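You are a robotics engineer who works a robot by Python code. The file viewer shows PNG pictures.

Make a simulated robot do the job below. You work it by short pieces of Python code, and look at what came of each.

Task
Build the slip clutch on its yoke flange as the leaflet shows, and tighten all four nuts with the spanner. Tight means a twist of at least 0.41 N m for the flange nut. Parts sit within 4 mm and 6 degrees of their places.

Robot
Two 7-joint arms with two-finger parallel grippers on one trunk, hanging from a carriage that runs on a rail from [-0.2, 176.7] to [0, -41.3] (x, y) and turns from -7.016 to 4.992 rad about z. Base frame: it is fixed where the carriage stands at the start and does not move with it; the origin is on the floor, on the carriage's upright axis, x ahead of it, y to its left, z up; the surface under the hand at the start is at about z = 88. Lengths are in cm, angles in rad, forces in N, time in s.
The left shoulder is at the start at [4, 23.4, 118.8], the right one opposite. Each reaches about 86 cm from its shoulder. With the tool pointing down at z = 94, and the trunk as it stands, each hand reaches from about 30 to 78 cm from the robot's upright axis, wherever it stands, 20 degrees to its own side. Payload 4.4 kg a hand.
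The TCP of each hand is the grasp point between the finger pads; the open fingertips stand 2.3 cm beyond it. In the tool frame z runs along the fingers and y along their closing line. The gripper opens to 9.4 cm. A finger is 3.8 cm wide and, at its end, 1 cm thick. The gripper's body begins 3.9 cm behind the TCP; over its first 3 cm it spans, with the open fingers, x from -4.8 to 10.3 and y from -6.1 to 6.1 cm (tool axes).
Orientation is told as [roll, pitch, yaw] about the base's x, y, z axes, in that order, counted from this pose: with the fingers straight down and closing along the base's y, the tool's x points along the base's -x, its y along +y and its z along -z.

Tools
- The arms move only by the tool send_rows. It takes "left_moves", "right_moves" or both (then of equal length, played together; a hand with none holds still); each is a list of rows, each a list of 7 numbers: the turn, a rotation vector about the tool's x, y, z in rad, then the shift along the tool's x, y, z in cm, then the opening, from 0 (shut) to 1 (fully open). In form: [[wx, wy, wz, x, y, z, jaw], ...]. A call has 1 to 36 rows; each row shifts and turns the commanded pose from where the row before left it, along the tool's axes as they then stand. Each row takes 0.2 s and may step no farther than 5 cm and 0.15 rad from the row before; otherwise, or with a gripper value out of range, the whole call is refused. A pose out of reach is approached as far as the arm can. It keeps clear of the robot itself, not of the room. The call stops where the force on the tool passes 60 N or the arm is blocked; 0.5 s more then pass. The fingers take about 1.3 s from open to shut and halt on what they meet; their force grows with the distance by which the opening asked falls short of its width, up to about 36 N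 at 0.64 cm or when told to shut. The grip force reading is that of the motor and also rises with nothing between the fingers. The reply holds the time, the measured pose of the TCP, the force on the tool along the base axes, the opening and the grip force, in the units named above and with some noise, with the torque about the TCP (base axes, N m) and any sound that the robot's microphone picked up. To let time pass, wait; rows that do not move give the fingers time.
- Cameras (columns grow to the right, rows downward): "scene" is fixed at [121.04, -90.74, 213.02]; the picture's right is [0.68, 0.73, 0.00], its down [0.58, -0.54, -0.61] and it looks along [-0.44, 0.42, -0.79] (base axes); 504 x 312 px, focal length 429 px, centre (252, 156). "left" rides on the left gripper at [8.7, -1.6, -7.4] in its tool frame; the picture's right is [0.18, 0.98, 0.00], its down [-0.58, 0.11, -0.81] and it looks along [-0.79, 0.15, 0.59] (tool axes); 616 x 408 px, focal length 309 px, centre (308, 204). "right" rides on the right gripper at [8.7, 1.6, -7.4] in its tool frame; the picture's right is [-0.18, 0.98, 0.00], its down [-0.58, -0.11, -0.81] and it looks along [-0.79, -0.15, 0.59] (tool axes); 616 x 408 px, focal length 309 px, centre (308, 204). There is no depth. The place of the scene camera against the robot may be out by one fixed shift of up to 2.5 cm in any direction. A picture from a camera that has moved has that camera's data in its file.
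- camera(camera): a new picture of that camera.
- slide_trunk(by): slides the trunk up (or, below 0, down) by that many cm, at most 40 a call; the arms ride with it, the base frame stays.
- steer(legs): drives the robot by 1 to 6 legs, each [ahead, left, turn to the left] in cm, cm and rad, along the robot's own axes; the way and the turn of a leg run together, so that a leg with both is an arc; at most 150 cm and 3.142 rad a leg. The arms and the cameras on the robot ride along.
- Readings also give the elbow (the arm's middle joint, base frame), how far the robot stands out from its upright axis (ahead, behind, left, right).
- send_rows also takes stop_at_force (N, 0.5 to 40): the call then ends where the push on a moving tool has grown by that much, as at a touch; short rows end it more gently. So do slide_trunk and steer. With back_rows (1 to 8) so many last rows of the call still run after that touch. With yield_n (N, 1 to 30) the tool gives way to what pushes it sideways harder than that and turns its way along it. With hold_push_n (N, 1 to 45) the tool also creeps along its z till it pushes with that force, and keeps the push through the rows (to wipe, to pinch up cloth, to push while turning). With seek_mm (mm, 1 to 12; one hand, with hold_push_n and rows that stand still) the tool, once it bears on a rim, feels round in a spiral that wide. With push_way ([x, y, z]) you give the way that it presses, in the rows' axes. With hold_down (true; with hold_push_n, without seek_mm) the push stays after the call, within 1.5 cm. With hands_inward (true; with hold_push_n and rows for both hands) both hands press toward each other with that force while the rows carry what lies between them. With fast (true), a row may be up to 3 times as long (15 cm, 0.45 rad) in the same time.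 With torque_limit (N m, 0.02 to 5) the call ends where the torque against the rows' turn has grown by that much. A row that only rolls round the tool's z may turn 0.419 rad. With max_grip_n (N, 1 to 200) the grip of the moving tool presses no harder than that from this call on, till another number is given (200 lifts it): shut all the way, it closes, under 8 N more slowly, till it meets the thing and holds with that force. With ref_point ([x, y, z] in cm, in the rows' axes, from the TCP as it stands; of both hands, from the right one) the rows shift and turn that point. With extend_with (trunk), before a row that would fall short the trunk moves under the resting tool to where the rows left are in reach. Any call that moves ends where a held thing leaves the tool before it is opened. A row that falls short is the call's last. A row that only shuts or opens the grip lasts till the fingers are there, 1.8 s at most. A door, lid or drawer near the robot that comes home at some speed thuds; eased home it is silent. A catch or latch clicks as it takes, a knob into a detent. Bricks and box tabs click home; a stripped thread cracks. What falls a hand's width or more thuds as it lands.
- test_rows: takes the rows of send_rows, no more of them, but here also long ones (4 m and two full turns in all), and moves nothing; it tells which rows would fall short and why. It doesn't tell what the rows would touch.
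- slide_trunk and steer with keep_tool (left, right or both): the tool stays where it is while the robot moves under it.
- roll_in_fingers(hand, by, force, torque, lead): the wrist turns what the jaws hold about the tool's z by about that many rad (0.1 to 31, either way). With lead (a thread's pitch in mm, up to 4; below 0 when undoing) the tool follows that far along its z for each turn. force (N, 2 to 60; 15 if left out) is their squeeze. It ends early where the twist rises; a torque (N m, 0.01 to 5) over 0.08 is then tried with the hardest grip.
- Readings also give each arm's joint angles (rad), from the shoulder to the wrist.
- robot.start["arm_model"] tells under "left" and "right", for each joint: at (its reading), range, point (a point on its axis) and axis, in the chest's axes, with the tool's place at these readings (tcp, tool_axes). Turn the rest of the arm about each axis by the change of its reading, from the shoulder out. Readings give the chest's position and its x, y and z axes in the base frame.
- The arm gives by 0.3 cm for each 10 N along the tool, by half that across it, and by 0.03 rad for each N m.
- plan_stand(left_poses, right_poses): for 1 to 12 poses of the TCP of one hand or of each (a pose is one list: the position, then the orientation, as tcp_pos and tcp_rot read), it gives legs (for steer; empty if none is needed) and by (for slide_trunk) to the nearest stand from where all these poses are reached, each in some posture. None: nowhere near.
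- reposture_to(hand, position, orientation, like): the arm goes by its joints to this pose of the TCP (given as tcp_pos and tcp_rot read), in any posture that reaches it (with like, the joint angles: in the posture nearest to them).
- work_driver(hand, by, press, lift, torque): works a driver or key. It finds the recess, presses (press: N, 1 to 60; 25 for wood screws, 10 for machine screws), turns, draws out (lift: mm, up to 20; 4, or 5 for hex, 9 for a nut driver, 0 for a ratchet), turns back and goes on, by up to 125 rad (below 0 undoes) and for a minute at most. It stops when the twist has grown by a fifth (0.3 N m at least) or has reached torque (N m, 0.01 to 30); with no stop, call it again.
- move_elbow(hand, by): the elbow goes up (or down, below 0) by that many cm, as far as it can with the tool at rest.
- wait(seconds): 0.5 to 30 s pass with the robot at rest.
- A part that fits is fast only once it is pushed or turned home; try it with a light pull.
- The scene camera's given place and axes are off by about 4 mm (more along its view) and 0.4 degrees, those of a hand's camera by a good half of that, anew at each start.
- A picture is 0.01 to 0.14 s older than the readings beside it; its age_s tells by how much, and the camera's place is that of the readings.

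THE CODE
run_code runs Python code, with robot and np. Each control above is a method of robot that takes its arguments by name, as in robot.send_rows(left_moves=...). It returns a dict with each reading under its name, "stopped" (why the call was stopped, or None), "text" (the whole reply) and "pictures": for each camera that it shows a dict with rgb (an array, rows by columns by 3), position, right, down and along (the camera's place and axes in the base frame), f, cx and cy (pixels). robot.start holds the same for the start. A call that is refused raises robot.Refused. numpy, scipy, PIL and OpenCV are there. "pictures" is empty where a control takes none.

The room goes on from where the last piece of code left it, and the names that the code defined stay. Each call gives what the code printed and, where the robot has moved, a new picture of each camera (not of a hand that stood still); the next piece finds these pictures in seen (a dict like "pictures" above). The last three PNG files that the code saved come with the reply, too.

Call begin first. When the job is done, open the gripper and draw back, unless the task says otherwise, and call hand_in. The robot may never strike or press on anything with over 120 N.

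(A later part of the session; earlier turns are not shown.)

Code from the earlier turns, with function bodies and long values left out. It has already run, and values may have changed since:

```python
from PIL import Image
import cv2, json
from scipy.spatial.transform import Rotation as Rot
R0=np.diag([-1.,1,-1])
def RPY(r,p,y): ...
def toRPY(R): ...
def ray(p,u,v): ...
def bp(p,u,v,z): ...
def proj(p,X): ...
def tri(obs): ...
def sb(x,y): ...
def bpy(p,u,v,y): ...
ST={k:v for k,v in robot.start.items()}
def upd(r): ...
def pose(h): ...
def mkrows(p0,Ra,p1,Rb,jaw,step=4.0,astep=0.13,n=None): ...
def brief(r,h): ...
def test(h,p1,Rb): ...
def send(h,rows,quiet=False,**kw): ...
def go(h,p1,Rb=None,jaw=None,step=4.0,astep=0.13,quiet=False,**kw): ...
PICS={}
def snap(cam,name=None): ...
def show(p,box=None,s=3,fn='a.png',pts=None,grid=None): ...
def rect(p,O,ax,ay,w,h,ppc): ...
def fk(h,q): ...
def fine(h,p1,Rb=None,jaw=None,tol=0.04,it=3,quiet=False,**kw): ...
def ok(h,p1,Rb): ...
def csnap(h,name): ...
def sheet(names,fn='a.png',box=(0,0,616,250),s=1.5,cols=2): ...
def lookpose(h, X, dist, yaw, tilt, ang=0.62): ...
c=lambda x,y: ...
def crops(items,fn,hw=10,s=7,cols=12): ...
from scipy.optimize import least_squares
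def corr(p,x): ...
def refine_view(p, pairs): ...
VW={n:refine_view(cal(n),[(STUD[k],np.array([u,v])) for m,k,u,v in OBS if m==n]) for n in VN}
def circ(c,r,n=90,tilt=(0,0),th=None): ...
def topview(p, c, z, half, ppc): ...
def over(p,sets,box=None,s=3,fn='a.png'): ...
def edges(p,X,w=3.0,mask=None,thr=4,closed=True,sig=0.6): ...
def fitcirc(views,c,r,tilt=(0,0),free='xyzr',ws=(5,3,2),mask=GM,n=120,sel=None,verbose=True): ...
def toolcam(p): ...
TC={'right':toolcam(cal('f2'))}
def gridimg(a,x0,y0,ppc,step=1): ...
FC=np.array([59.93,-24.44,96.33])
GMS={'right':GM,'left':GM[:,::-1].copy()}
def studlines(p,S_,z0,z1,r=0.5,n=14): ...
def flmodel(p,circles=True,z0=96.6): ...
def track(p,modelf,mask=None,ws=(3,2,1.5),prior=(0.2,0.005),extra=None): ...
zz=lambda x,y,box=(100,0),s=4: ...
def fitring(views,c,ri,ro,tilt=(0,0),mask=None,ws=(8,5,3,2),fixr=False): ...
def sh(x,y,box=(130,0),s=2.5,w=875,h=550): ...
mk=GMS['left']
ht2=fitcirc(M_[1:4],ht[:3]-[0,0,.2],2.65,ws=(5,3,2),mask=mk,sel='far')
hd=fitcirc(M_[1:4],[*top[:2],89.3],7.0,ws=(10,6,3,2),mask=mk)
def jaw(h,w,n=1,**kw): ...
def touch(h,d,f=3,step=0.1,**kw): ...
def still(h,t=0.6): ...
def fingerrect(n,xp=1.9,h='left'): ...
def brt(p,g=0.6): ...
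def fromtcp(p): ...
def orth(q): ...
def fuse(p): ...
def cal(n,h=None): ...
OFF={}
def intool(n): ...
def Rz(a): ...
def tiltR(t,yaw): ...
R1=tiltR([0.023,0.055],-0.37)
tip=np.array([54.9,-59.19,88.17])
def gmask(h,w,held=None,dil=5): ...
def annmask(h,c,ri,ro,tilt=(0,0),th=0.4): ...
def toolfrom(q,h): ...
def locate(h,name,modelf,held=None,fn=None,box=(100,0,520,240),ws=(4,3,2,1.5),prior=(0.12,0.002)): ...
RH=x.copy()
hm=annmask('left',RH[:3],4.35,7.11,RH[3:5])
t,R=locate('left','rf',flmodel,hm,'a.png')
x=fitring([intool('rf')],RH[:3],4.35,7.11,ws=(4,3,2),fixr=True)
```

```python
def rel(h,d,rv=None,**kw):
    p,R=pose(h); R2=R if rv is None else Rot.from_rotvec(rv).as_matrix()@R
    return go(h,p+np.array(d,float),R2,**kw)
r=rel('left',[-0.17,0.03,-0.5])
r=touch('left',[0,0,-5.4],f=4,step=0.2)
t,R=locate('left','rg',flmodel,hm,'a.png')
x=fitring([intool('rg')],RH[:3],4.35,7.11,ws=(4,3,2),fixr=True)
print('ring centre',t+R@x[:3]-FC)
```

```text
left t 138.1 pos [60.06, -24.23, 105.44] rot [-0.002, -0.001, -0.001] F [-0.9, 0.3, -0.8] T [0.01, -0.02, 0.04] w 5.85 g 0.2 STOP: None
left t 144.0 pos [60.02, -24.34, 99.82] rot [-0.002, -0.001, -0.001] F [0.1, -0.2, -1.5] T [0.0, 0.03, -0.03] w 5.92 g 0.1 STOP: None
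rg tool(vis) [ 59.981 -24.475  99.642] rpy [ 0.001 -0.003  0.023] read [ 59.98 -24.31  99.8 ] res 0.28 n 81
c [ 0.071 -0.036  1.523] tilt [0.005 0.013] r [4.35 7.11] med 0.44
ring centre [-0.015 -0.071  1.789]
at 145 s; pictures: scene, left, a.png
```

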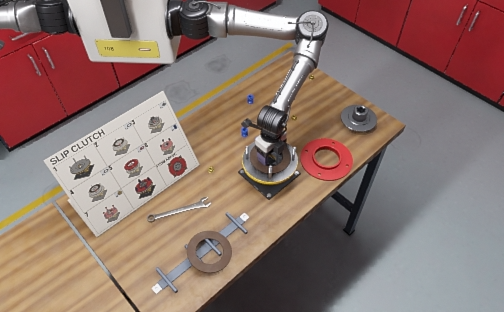

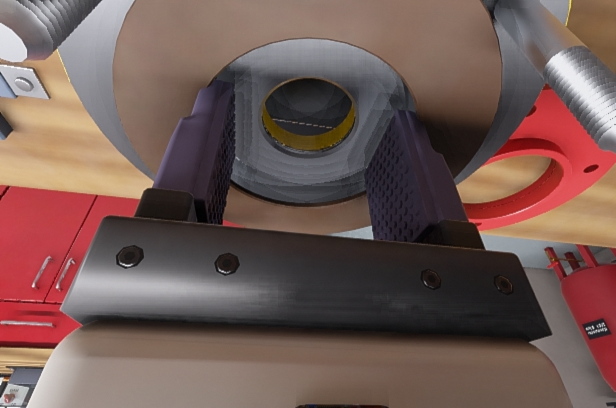

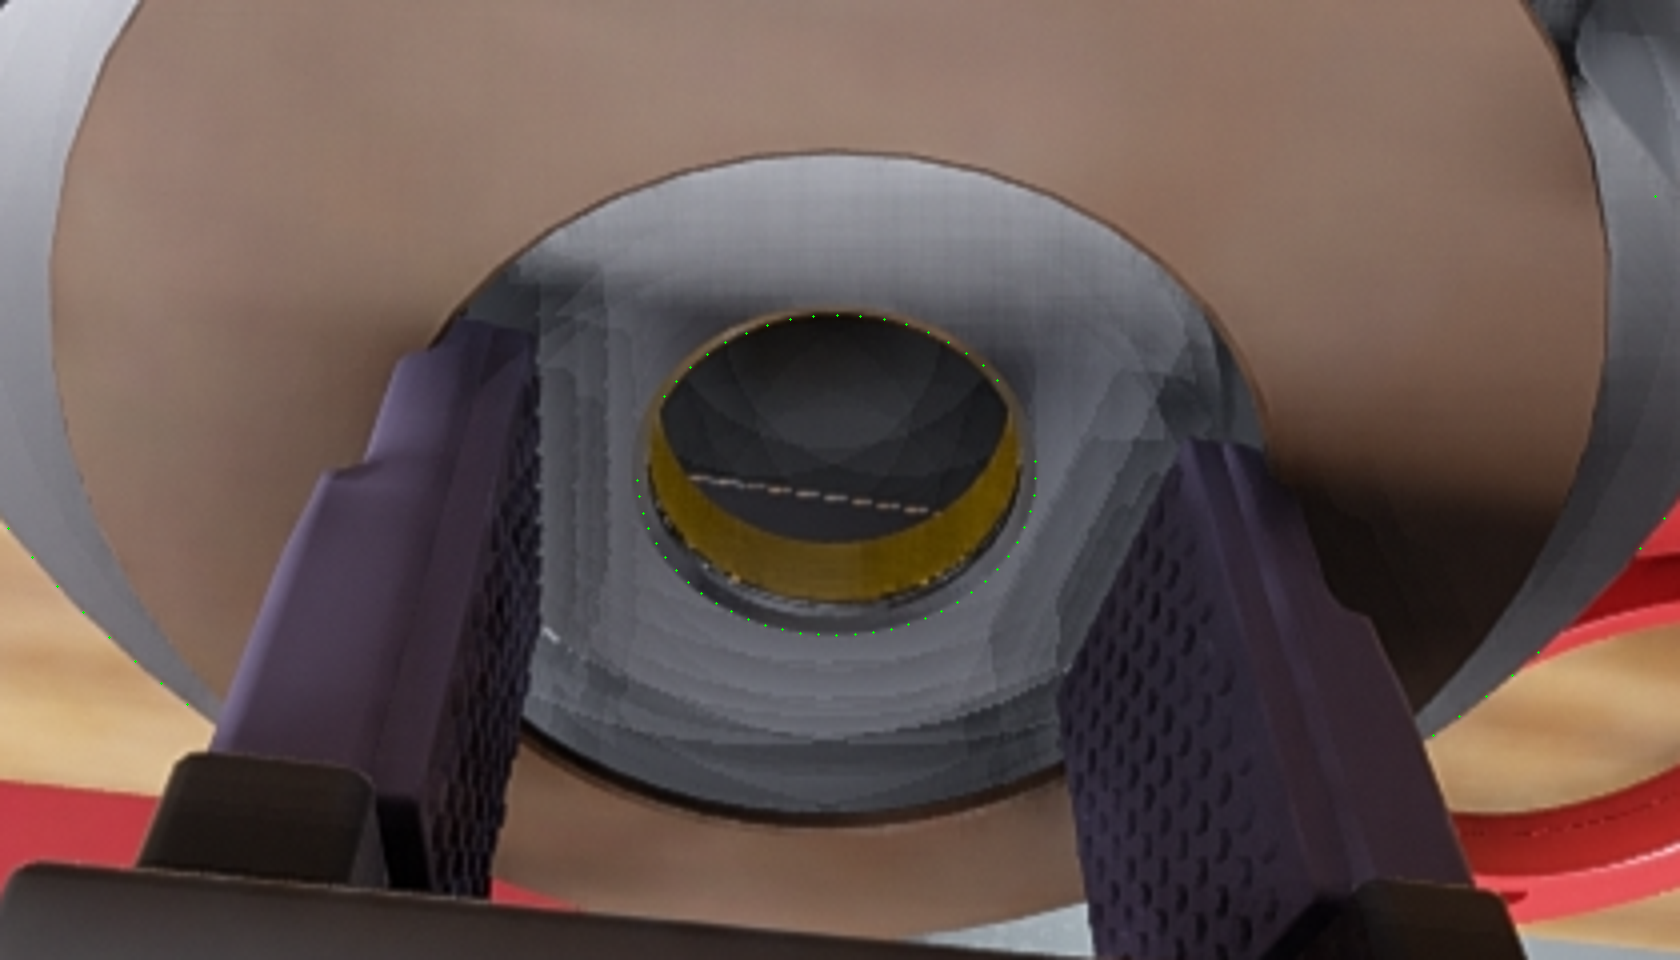

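```python
def track(p,modelf,mask=None,ws=(3,2,1.5),prior=(0.2,0.005),extra=None):
    x=np.zeros(6)
    for w in ws:
        q=corr(p,x);M=modelf(q);E=[edges(q,X,w,mask,closed=cl) for X,cl in M]
        X=np.concatenate([m[0] for m in M]);e,nr,g=[np.concatenate([a[i] for a in E]) for i in range(3)]
        X,e,nr=X[g],e[g],nr[g]
        def f(y):
            r=((proj(corr(p,y),X)-e)*nr).sum(1); k=w/4
            return np.r_[np.sign(r)*k*np.sqrt(np.log1p((r/k)**2)),y[:3]/prior[0]*0.8,y[3:]/prior[1]*0.8]
        s=least_squares(f,x,x_scale=[.1,.1,.1,.002,.002,.002]);x=s.x
    return corr(p,x),x,np.median(abs(s.fun)),(X,e,nr)
r=rel('left',[0.0,0.06,-0.2])
r=touch('left',[0,0,-1.0],f=3,step=0.05)
t,R=locate('left','rh',flmodel,hm,ws=(8,5,3,2,1.5))
x=fitring([intool('rh')],RH[:3],4.35,7.11,ws=(4,3,2),fixr=True)
print('ring centre',t+R@x[:3]-FC)
over(VW['rh'],[m[0] for m in flmodel(VW['rh'])],(0,0,616,240),3,'a.png')
```

```text
left t 145.1 pos [59.88, -24.25, 99.76] rot [-0.002, -0.001, -0.001] F [-0.1, -0.3, -0.9] T [-0.01, -0.01, 0.01] w 5.92 g 0.1 STOP: None
left t 148.6 pos [60.05, -24.18, 99.13] rot [0.0, -0.001, -0.001] F [0.4, -0.6, -0.2] T [0.02, 0.02, -0.03] w 5.92 g 0.1 STOP: stopped in row 15 (left hand): the force on the tool changed by as much as was asked; the commanded pose now lies on the row's line, as far along as the tool got
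rh tool(vis) [ 59.976 -24.245  98.816] rpy [-0.006 -0.001  0.   ] read [ 60.   -24.14  99.14] res 0.25 n 81
c [ 0.082 -0.024  1.517] tilt [0.008 0.014] r [4.35 7.11] med 0.43
ring centre [-0.034  0.163  0.97 ]
at 149 s; pictures: scene, left, a.png
```

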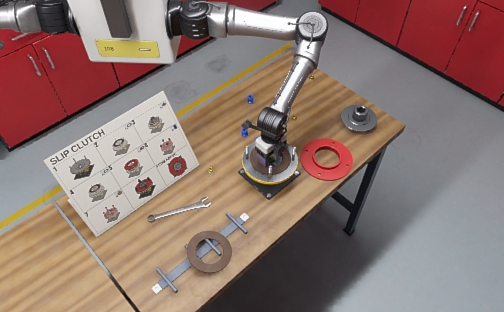

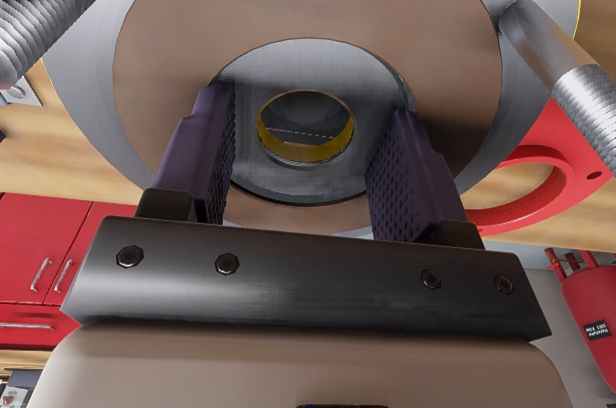

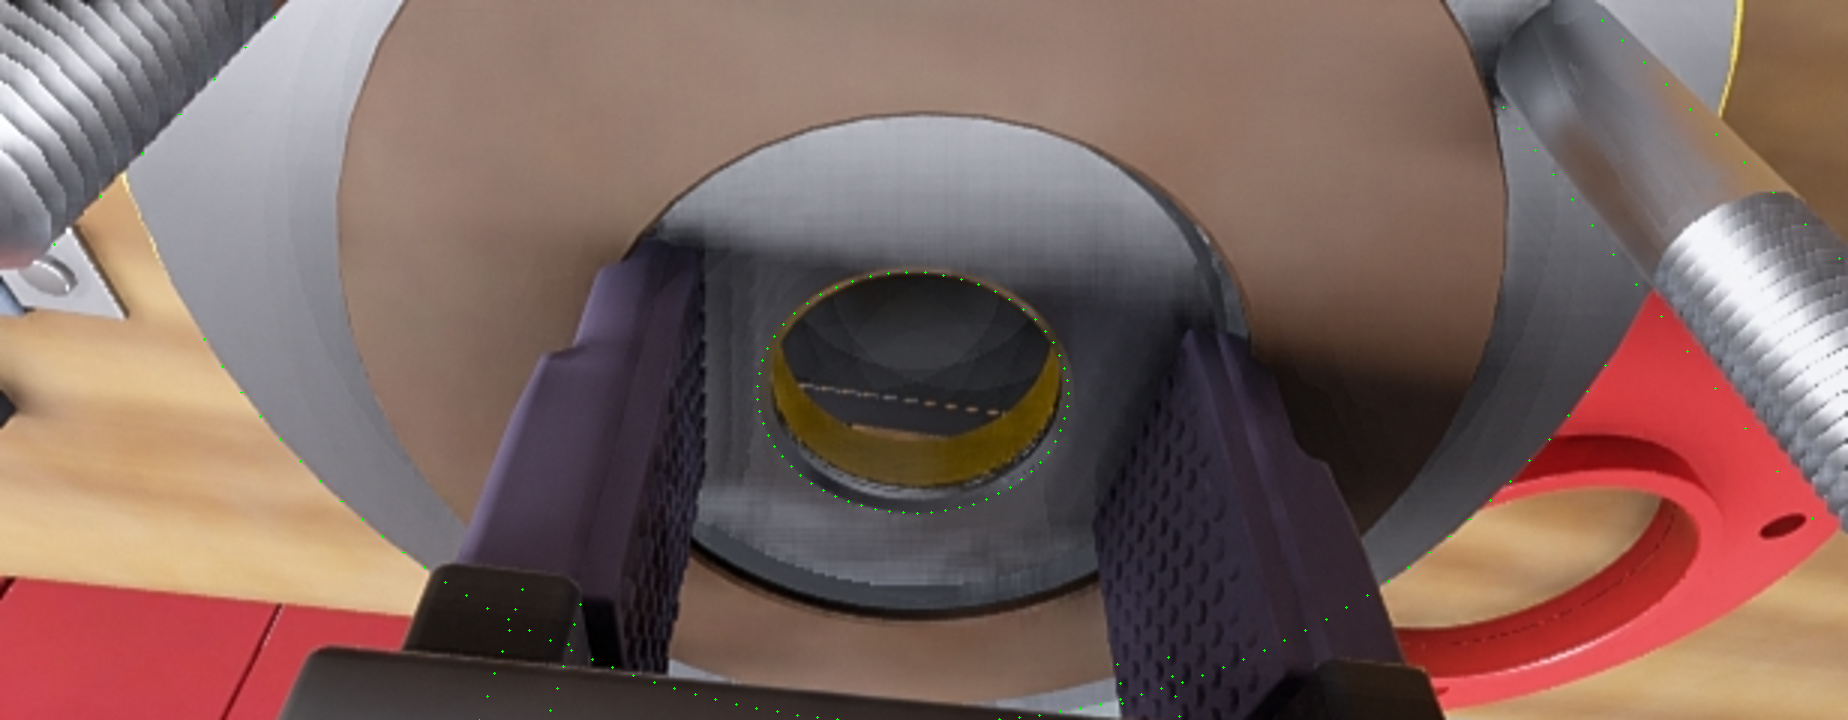

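```python
for n in('rf','rg','rh'):
    p=cal(n);p['position']=p['position']-OFF['left']
    q,x_,m,ed=track(p,flmodel,gmask('left',5.9,hm),ws=(12,8,5,3,2,1.5),prior=(0.5,0.03))
    t,R=toolfrom(q,'left');print(n,t,toRPY(R).round(4),m,len(ed[0]),t+R@x[:3]-FC)
over(q,[m[0] for m in flmodel(q)],(0,0,616,240),3,'a.png')
Image.fromarray(seen['scene']['rgb']).crop((230,120,310,200)).resize((800,800),Image.BICUBIC).save('b.png')
```

```text
rf [ 60.203 -24.534 105.731] [0.007 0.005 0.006] 0.19332262982677736 66 [ 0.184 -0.107  7.885]
rg [ 60.041 -24.409  99.622] [-0.006  0.006 -0.016] 0.24637706624810546 108 [ 0.02  -0.001  1.776]
rh [ 60.002 -24.273  98.815] [-0.005  0.006 -0.017] 0.23301612458217413 93 [-0.018  0.137  0.969]
at 149 s; pictures: a.png, b.png
```

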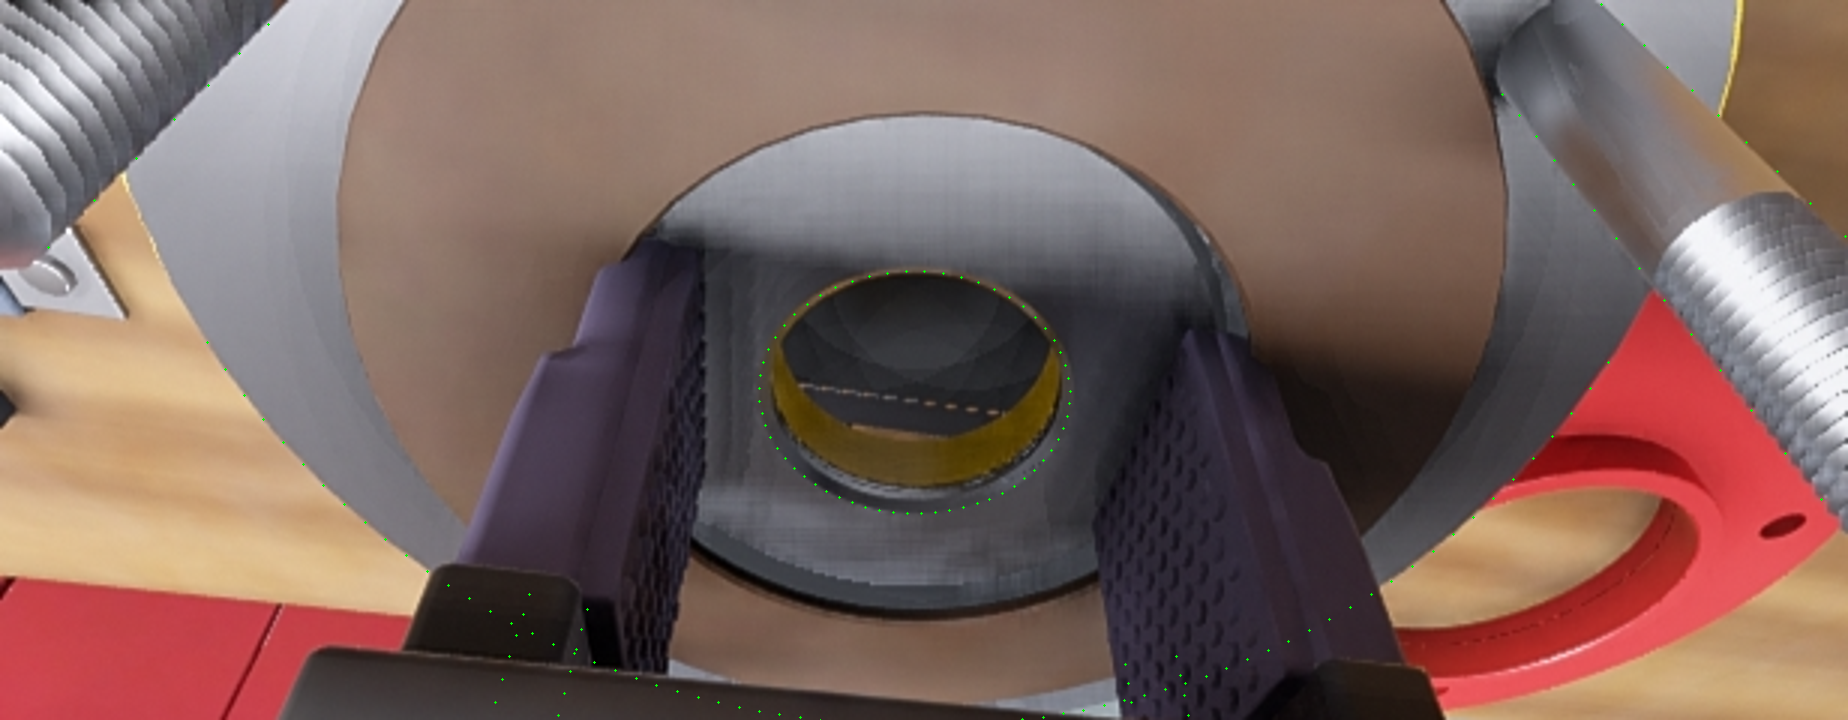

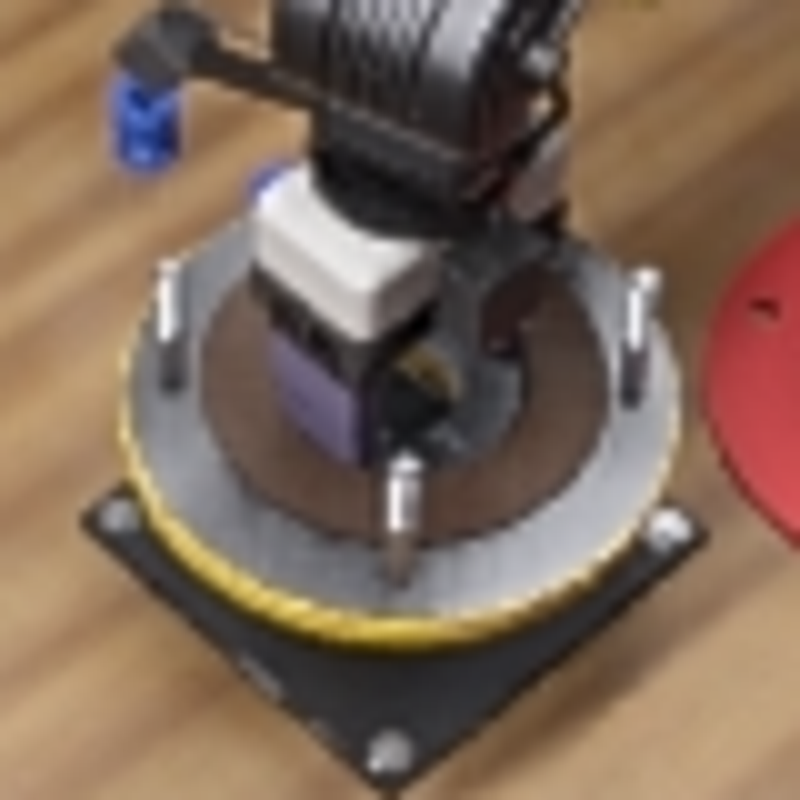

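```python
r=rel('left',[0.0,-0.12,0.12])
t,R=locate('left','ri',flmodel,hm,ws=(12,8,5,3,2,1.5),prior=(0.3,0.02))
e=t+R@x[:3]-FC;print('ring centre',e)
if np.hypot(*e[:2])<0.09:
    r=jaw('left',5.45,3)
    r=jaw('left',4.6,2)
    r=rel('left',[0,0,9],step=2)
    r=jaw('left',9.4,1)
    t,R=lookpose('left',FC,24,0,0.3); r=go('left',t,R)
    t,R=locate('left','rj',flmodel,None,ws=(6,4,3,2,1.5),prior=(0.3,0.01))
    y=fitring([VW['rj']],FC+[0,0,0.4],4.35,7.11,ws=(4,3,2),fixr=True,mask=GMS['left'])
    show(PICS['rj'],(130,0,470,230),4.5)
```

```text
left t 149.7 pos [60.08, -24.23, 99.1] rot [-0.002, -0.001, -0.001] F [0.2, 0.5, -1.0] T [0.0, 0.0, 0.02] w 5.92 g 0.0 STOP: None
ri tool(vis) [ 59.994 -24.424  98.883] rpy [-0.004  0.004 -0.012] read [ 60.09 -24.21  99.11] res 0.25 n 96
ring centre [-0.025 -0.012  1.037]
left t 151.7 pos [60.09, -24.21, 99.11] rot [-0.002, -0.001, -0.001] F [-0.4, 0.1, -0.1] T [-0.02, 0.01, -0.01] w 5.76 g 0.0 STOP: None
left t 152.5 pos [60.1, -24.22, 99.11] rot [-0.002, -0.001, -0.001] F [-0.3, -0.4, 0.0] T [-0.02, 0.0, 0.0] w 4.62 g 0.1 STOP: None
left t 153.9 pos [59.83, -24.34, 108.13] rot [-0.002, -0.001, -0.001] F [-0.4, 0.2, -0.4] T [0.01, -0.02, -0.01] w 4.62 g 0.2 STOP: None
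left t 155.1 pos [59.83, -24.35, 108.11] rot [-0.002, -0.001, -0.001] F [1.4, 0.0, 0.3] T [-0.01, 0.0, -0.05] w 9.41 g 0.0 STOP: None
left t 156.2 pos [58.67, -24.43, 109.43] rot [0.005, 0.3, 0.008] F [-0.4, 0.9, 0.1] T [0.01, 0.01, -0.01] w 9.41 g 0.0 STOP: None
rj tool(vis) [ 58.596 -24.665 109.243] rpy [0.005 0.296 0.007] read [ 58.67 -24.46 109.41] res 0.22 n 251
c [ 60.003 -24.419  96.73 ] tilt [0.02  0.028] r [4.35 7.11] med 0.34
at 157 s; pictures: scene, left, a.png
```

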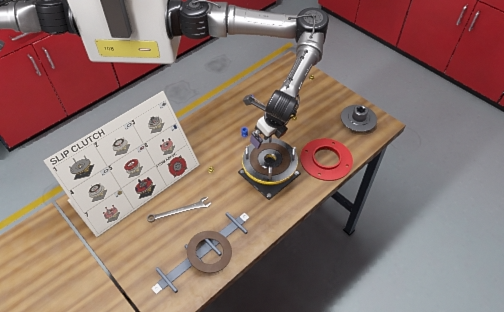

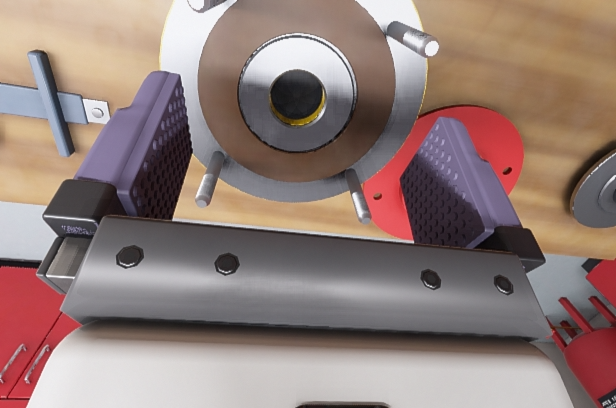

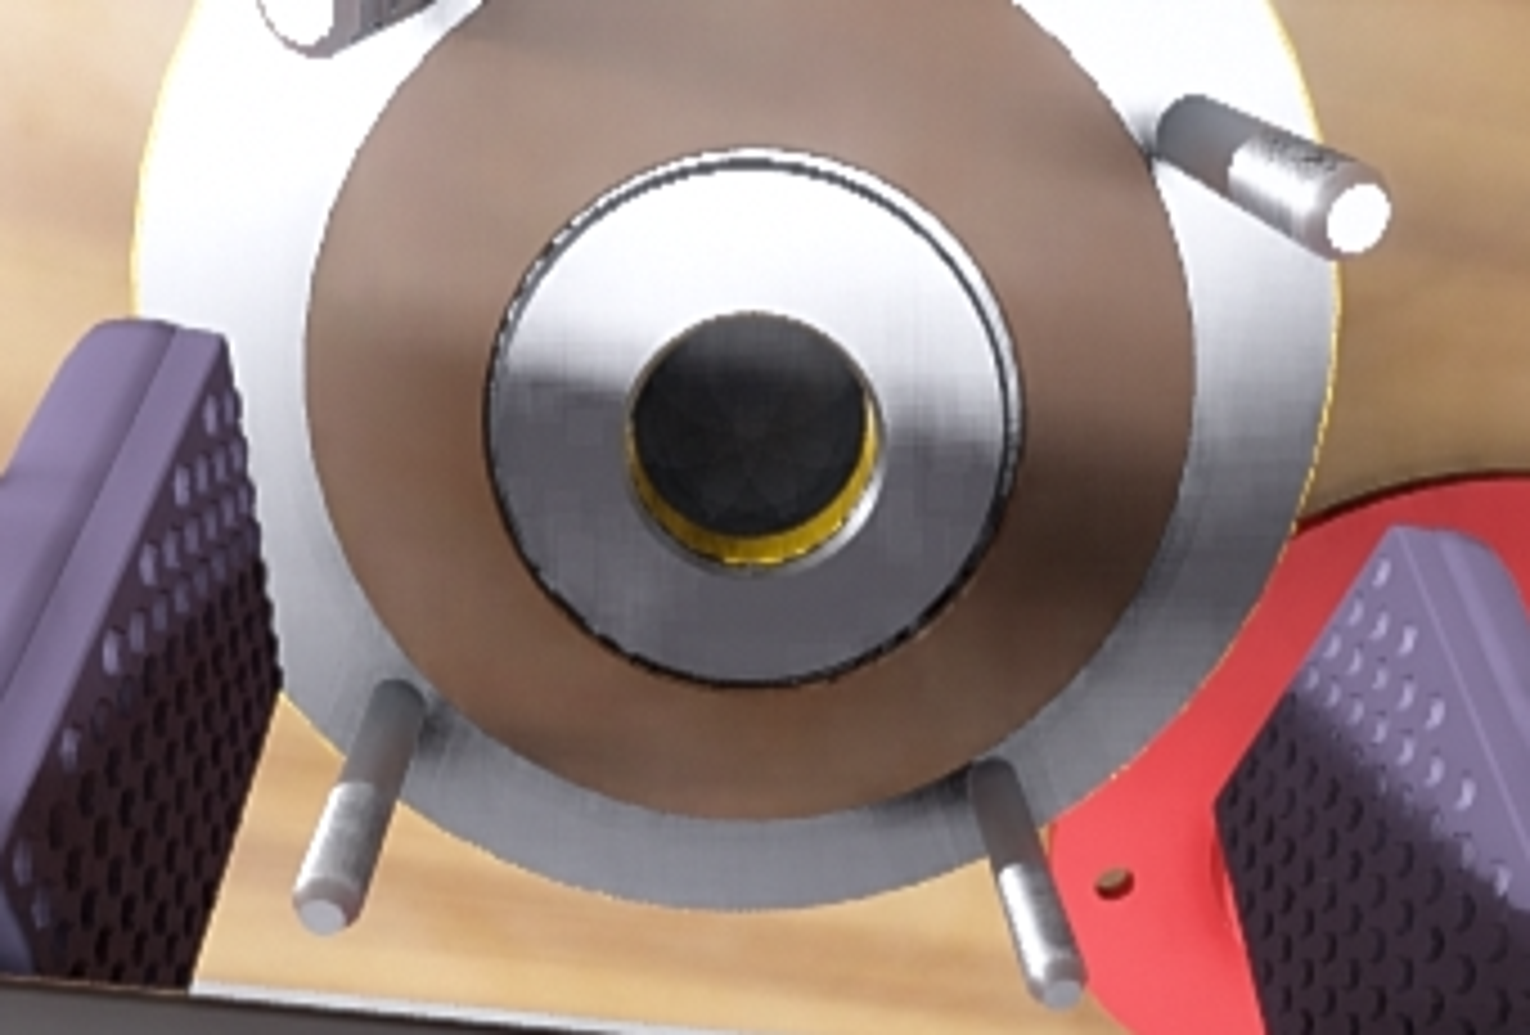

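```python
for i,(yaw,tilt) in enumerate([(-1.3,-0.25),(-3.1,-0.25)]):
    t,R=lookpose('left',FC+[0,0,1],27,yaw,tilt); print(t)
    if ok('left',t,R):
        r=go('left',t,R); t,R=locate('left','rk%d'%i,flmodel,None,ws=(6,4,3,2,1.5),prior=(0.3,0.01))
        show(PICS['rk%d'%i],(150,0,450,190),5,'ab'[i]+'.png')
y=fitcirc([VW['rj'],VW['rk0'],VW['rk1']],FC+[0,0,0.35],7.11,free='xyzrab',ws=(3,2),mask=GMS['left'],sel='far')
```

```text
[ 56.882 -14.517 109.723]
left t 159.3 pos [56.82, -14.59, 109.77] rot [0.002, -0.255, -1.301] F [0.4, 0.3, -0.6] T [0.02, 0.02, 0.02] w 9.41 g 0.1 STOP: None
rk0 tool(vis) [ 56.657 -14.743 109.678] rpy [ 0.003 -0.254 -1.298] read [ 56.8  -14.59 109.77] res 0.22 n 298
[ 70.286 -23.726 109.723]
left t 163.0 pos [70.2, -23.73, 109.74] rot [0.0, -0.258, -3.104] F [1.4, 0.6, -0.6] T [0.0, -0.02, -0.01] w 9.41 g 0.1 STOP: None
rk1 tool(vis) [ 70.169 -23.91  109.663] rpy [ 0.    -0.257 -3.104] read [ 70.2  -23.73 109.79] res 0.22 n 290
c [ 59.929 -24.365  96.72 ] r 7.124 tilt [0.001 0.006] n 234 med 0.22
at 163 s; pictures: scene, left, a.png, b.png
```

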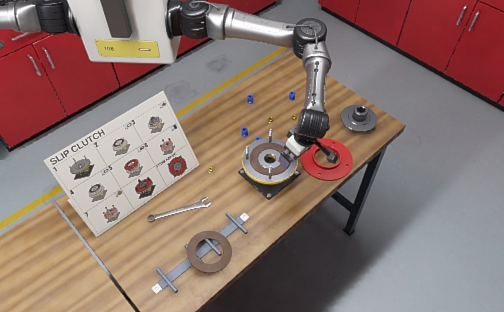

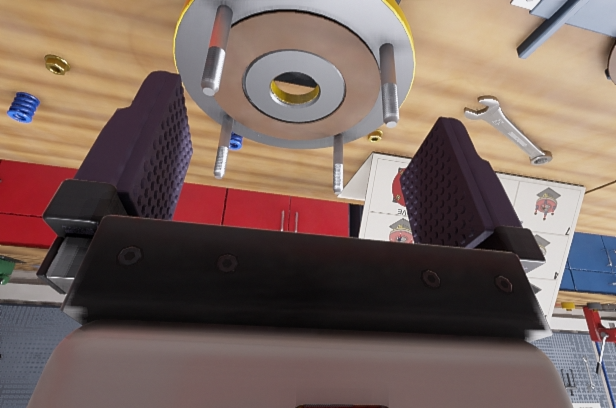

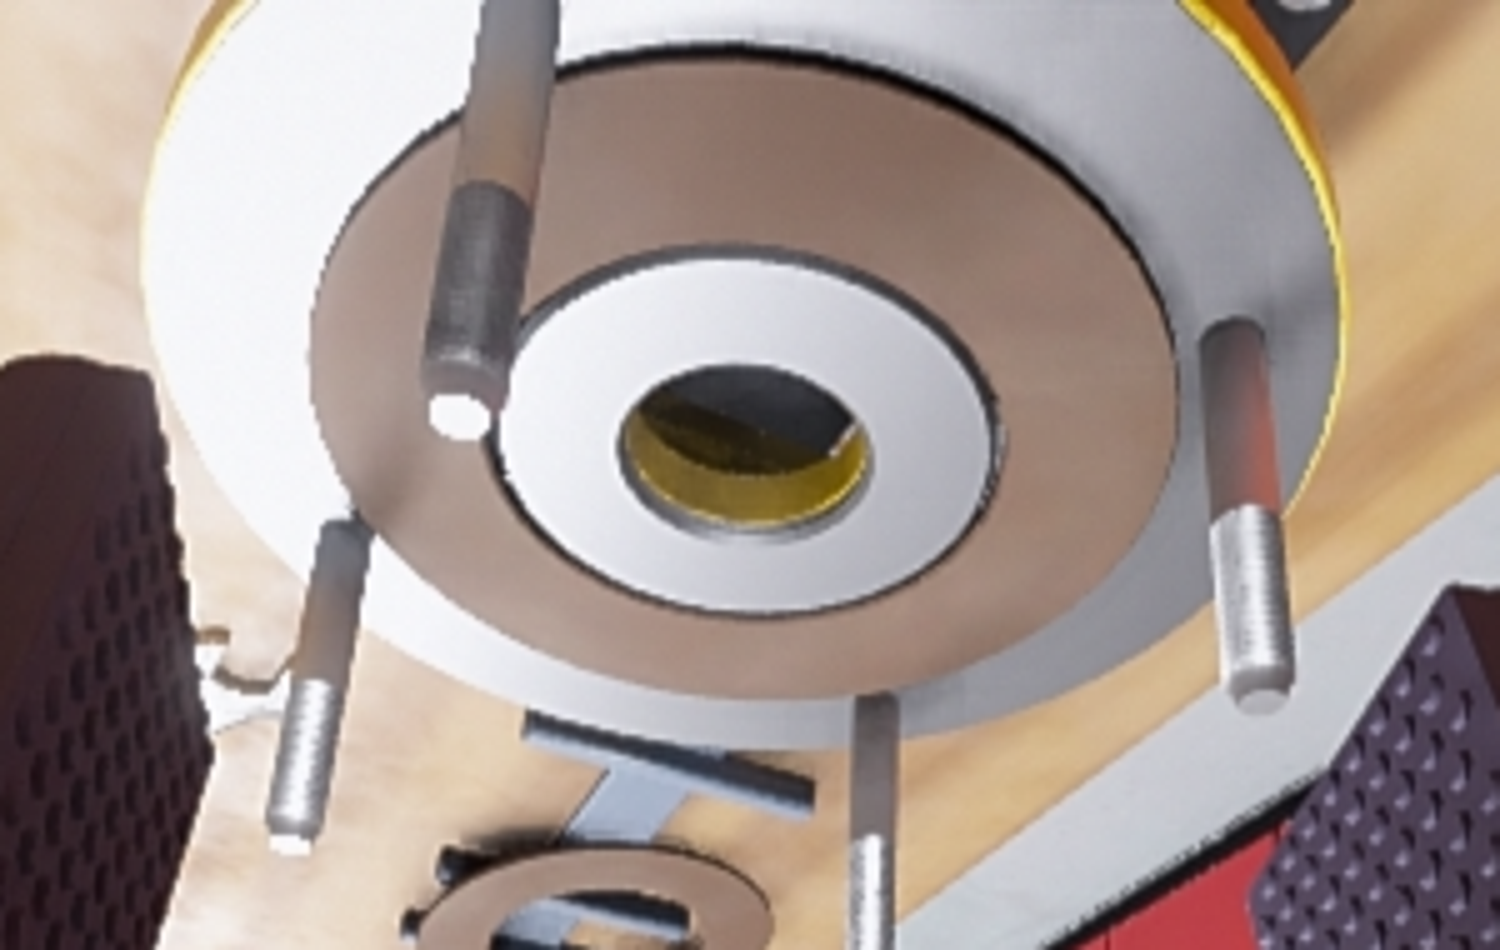

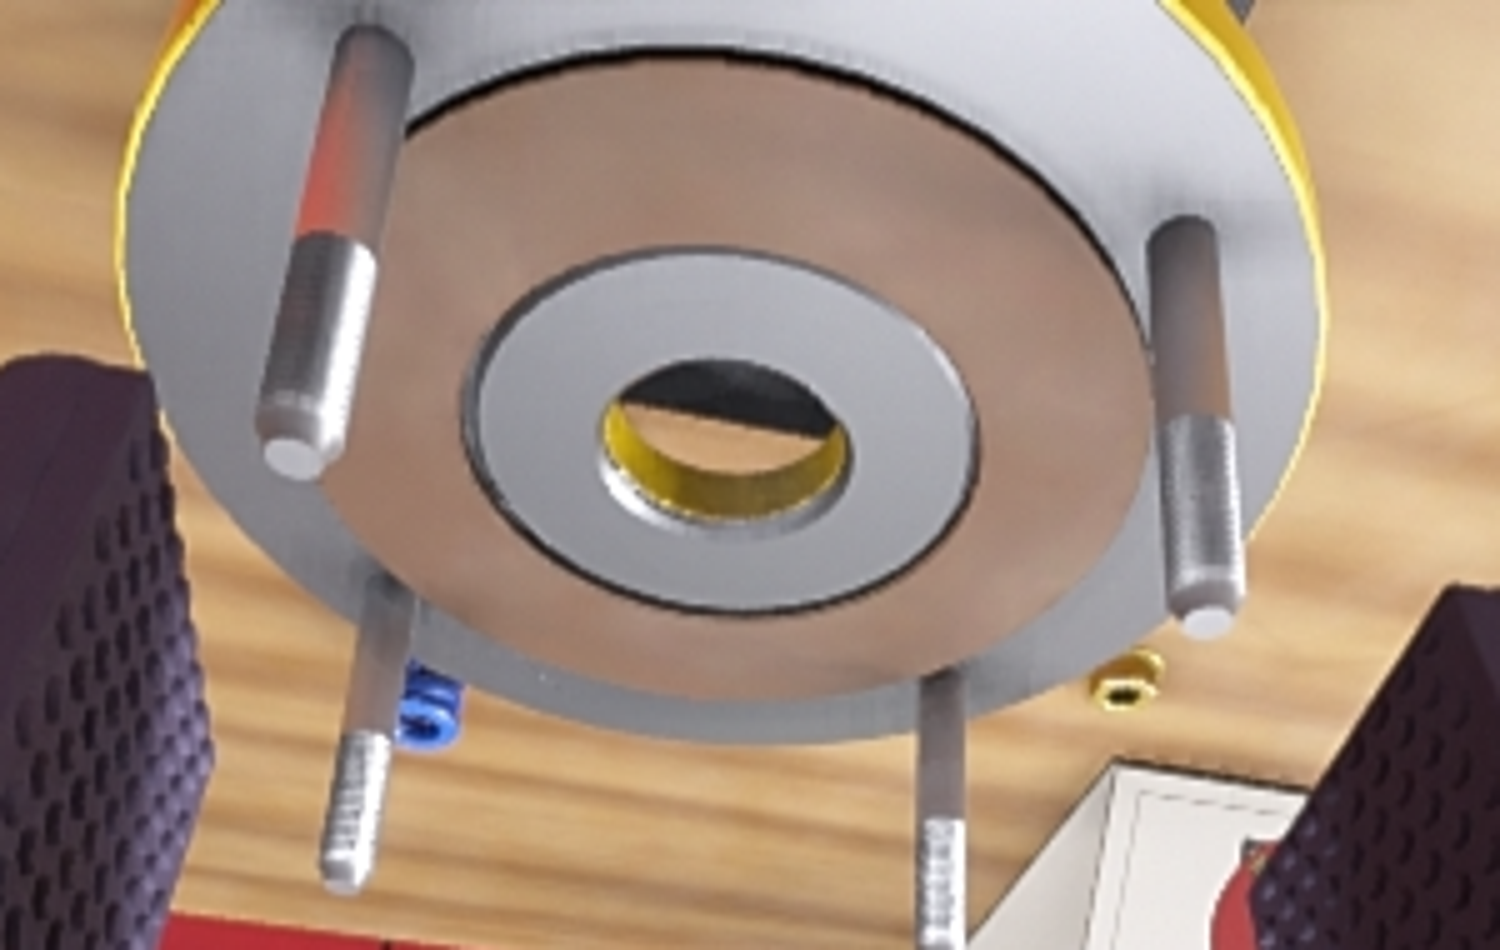

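```python
M_=[cal('m%d'%i) for i in range(5)]
ht2=fitcirc(M_[1:4],ht2[:3]+[0,0,.3],2.73,ws=(5,3,2),mask=mk,sel='far')
hd=fitcirc(M_[1:4],hd[:3]+[0,0,.3],7.1,ws=(5,3,2),mask=mk)
T6=np.array([bp(M_[3],*sh(*a),ht2[2]-0.2) for a in[(1313,833),(1378,838),(1400,891),(1350,934),(1294,926),(1274,875)]])
d=T6-T6.mean(0);an=np.arctan2(d[:,1],d[:,0]);print(np.degrees(an));tooth=np.angle(np.exp(6j*an).mean())/6;print('tooth',np.degrees(tooth))
dy=(np.pi/2-tooth+np.pi/6)%(np.pi/3)-np.pi/6;print('turn needed',dy)
r=go('left',[65,-10,114],RPY(0,0,-1.6))
HY=-np.pi/2-dy
t=[hd[0],hd[1],103]
r=go('left',[hd[0],hd[1],108],RPY(0,0,HY))
r=go('left',t,RPY(0,0,HY)); still('left');csnap('left','ha')
x=fitcirc([cal('ha')],ht2[:3],2.73,ws=(6,4,2),mask=GMS['left'],sel='far',free='xy')
x=fitcirc([cal('ha')],hd[:3],7.12,ws=(6,4,2),mask=GMS['left'],free='xyz')
```

```text
c [65.872 18.856 94.255] r 2.758 tilt [0. 0.] n 194 med 0.24
c [65.894 18.851 89.816] r 7.143 tilt [0. 0.] n 345 med 0.26
[ 160.169   97.546   40.361  -25.51   -83.81  -142.464]
tooth -22.28336405828577
turn needed -0.13468070436064628
left t 166.3 pos [65.13, -10.12, 113.91] rot [0.007, 0.004, -1.597] F [-0.6, 0.0, -0.2] T [-0.02, -0.02, 0.02] w 9.41 g 0.0 STOP: None
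left t 168.3 pos [65.63, 18.93, 108.06] rot [0.001, -0.004, -1.44] F [0.2, 0.7, -0.4] T [-0.04, 0.01, 0.02] w 9.41 g 0.1 STOP: None
left t 169.1 pos [65.95, 19.02, 102.86] rot [0.0, 0.0, -1.441] F [-0.1, -0.6, 0.1] T [0.02, 0.02, 0.02] w 9.41 g 0.1 STOP: None
left t 169.7 pos [65.95, 19.02, 102.91] rot [0.0, 0.0, -1.439] F [0.8, -1.2, 0.0] T [0.01, -0.03, -0.03] w 9.41 g 0.1 STOP: None
c [65.808 19.012 94.255] r 2.730 tilt [0. 0.] n 67 med 0.41
c [65.772 18.961 89.881] r 7.120 tilt [0. 0.] n 65 med 0.21
at 170 s; pictures: scene, left
```

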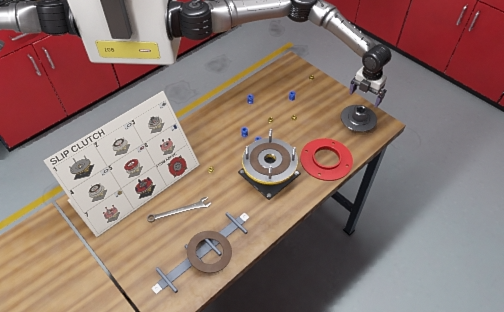

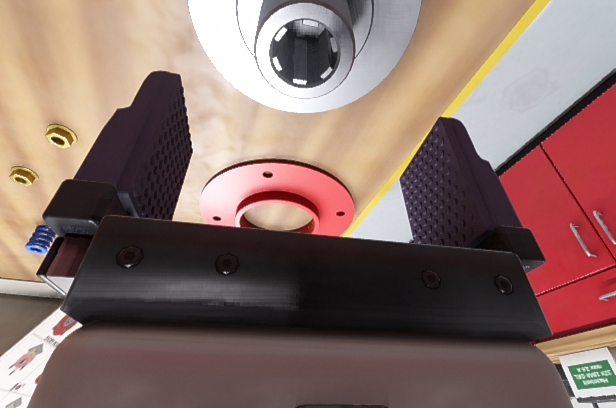

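```python
r=go('left',[65.82,18.93,96],RPY(0,0,HY),jaw=8/9.4,step=2.5)
r=touch('left',np.array([65.82,18.93,93.3])-pose('left')[0],f=5,step=0.4)
still('left');csnap('left','hb')
zt=pose('left')[0][2]
x=fitcirc([intool('hb')],[0,0,zt-89.88],7.12,ws=(10,6,4,2),mask=gmask('left',8),free='xyz')
over(intool('hb'),[circ(x[:3],x[3]),circ(x[:3]-[0,0,4.4],2.75),circ(x[:3]-[0,0,.3],4.1)],(0,0,616,260),3)
```

```text
left t 170.7 pos [65.91, 18.91, 96.11] rot [-0.001, -0.001, -1.43] F [0.4, 0.4, 0.5] T [0.04, 0.01, -0.03] w 7.98 g 0.0 STOP: None
left t 172.7 pos [65.76, 18.96, 93.22] rot [-0.001, -0.001, -1.43] F [0.4, -1.3, 0.3] T [0.0, -0.02, -0.02] w 7.98 g 0.1 STOP: None
left t 173.3 pos [65.77, 18.96, 93.25] rot [-0.001, -0.001, -1.43] F [-0.8, -0.4, 0.3] T [0.05, 0.0, -0.02] w 7.98 g 0.1 STOP: None
c [ 0.187 -0.041  3.183] r 7.120 tilt [0. 0.] n 39 med 0.28
at 173 s; pictures: scene, left, a.png
```

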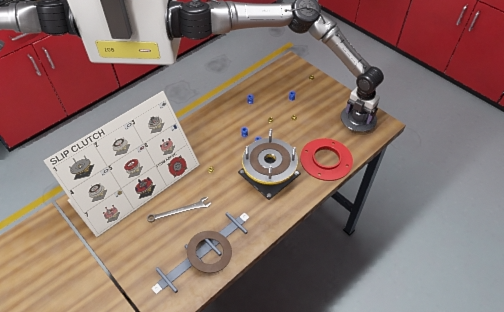

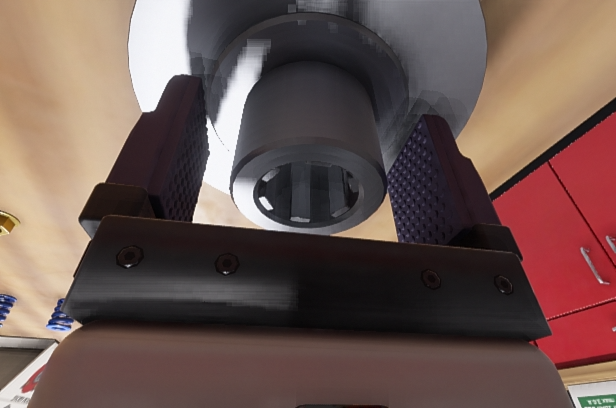

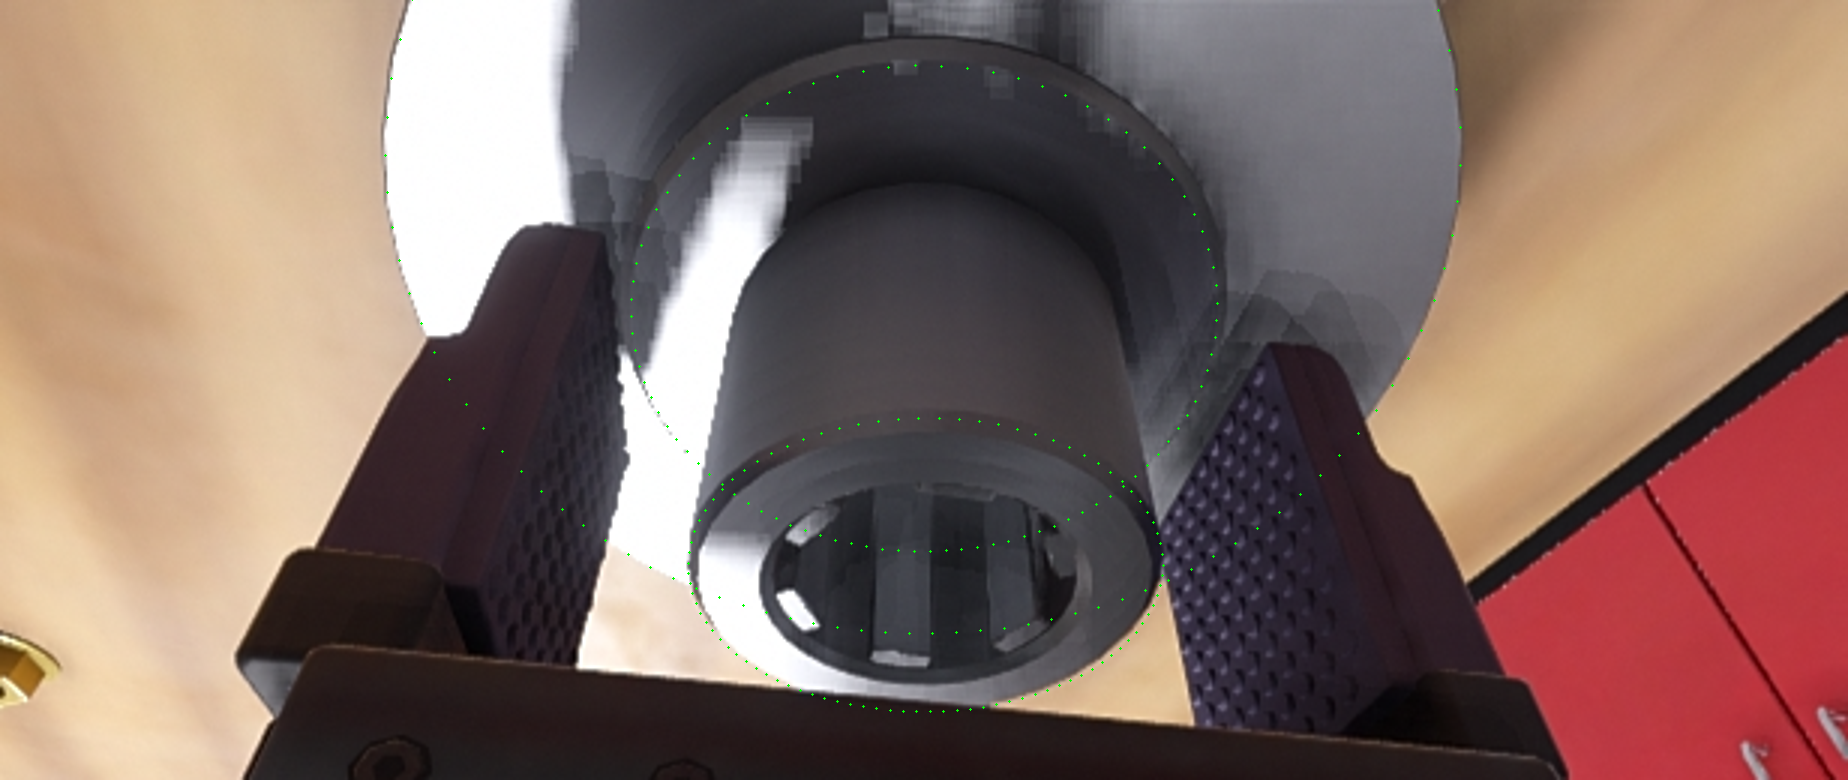

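```python
p,R=pose('left'); r=rel('left',R@np.array([0.17,-0.04,0]))
r=jaw('left',5.9,1)
r=jaw('left',0,2)
r=rel('left',[0,0,3],step=0.6); still('left',1.0);csnap('left','hc')
def hubfit(n,x0):
    p=intool(n);m=gmask('left',ST['left_width']);x=np.array(x0,float)
    def mod(x):
        R=Rot.from_rotvec([x[3],x[4],0]).as_matrix()
        return [(circ(x[:3],7.12,160,x[3:5]),True),(circ(x[:3]+R@[0,0,-0.02],4.27,tilt=x[3:5],th=np.linspace(-1.0,1.0,30)),False),(circ(x[:3]+R@[0,0,-0.3],2.75,tilt=x[3:5],th=np.linspace(-1.0,0.8,30)),False),(circ(x[:3]+R@[0,0,-4.5],1.93,60,tilt=x[3:5]),True)]
    for w in(6,4,2):
        E=[edges(p,X,w,m,closed=cl) for X,cl in mod(x)]
        s=least_squares(lambda z:np.concatenate([((proj(p,X)-e)*nr).sum(1)[g] for (X,cl),(e,nr,g) in zip(mod(z),E)]),x,loss='cauchy',f_scale=.7);x=s.x
    print('hub',x,np.median(abs(s.fun)));over(p,[a for a,b in mod(x)],(0,0,616,260),3);return x
HB=hubfit('hc',[0,0,3.2,0,0])
```

```text
left t 173.9 pos [65.82, 19.03, 93.25] rot [-0.001, -0.001, -1.43] F [-0.4, -0.7, -0.1] T [0.02, 0.02, -0.01] w 7.98 g 0.1 STOP: None
left t 174.7 pos [65.82, 19.02, 93.25] rot [-0.001, -0.001, -1.43] F [-0.5, -0.2, -0.2] T [0.01, 0.0, 0.01] w 5.92 g 0.2 STOP: None
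left t 175.9 pos [65.78, 19.02, 93.24] rot [-0.001, -0.001, -1.43] F [-0.2, -0.6, 0.2] T [-0.05, -0.03, 0.07] w 5.38 g 35.9 STOP: None
left t 178.1 pos [65.72, 18.96, 96.38] rot [-0.005, 0.002, -1.431] F [0.6, -0.2, -12.4] T [0.03, 0.04, 0.04] w 5.38 g 36.3 STOP: None
left t 179.1 pos [65.71, 18.97, 96.37] rot [-0.005, 0.002, -1.431] F [0.9, 0.0, -13.0] T [0.04, -0.05, -0.01] w 5.38 g 36.0 STOP: None
hub [-0.066  0.008  3.355 -0.001 -0.001] 0.252898023772407
at 179 s; pictures: scene, left, a.png
```

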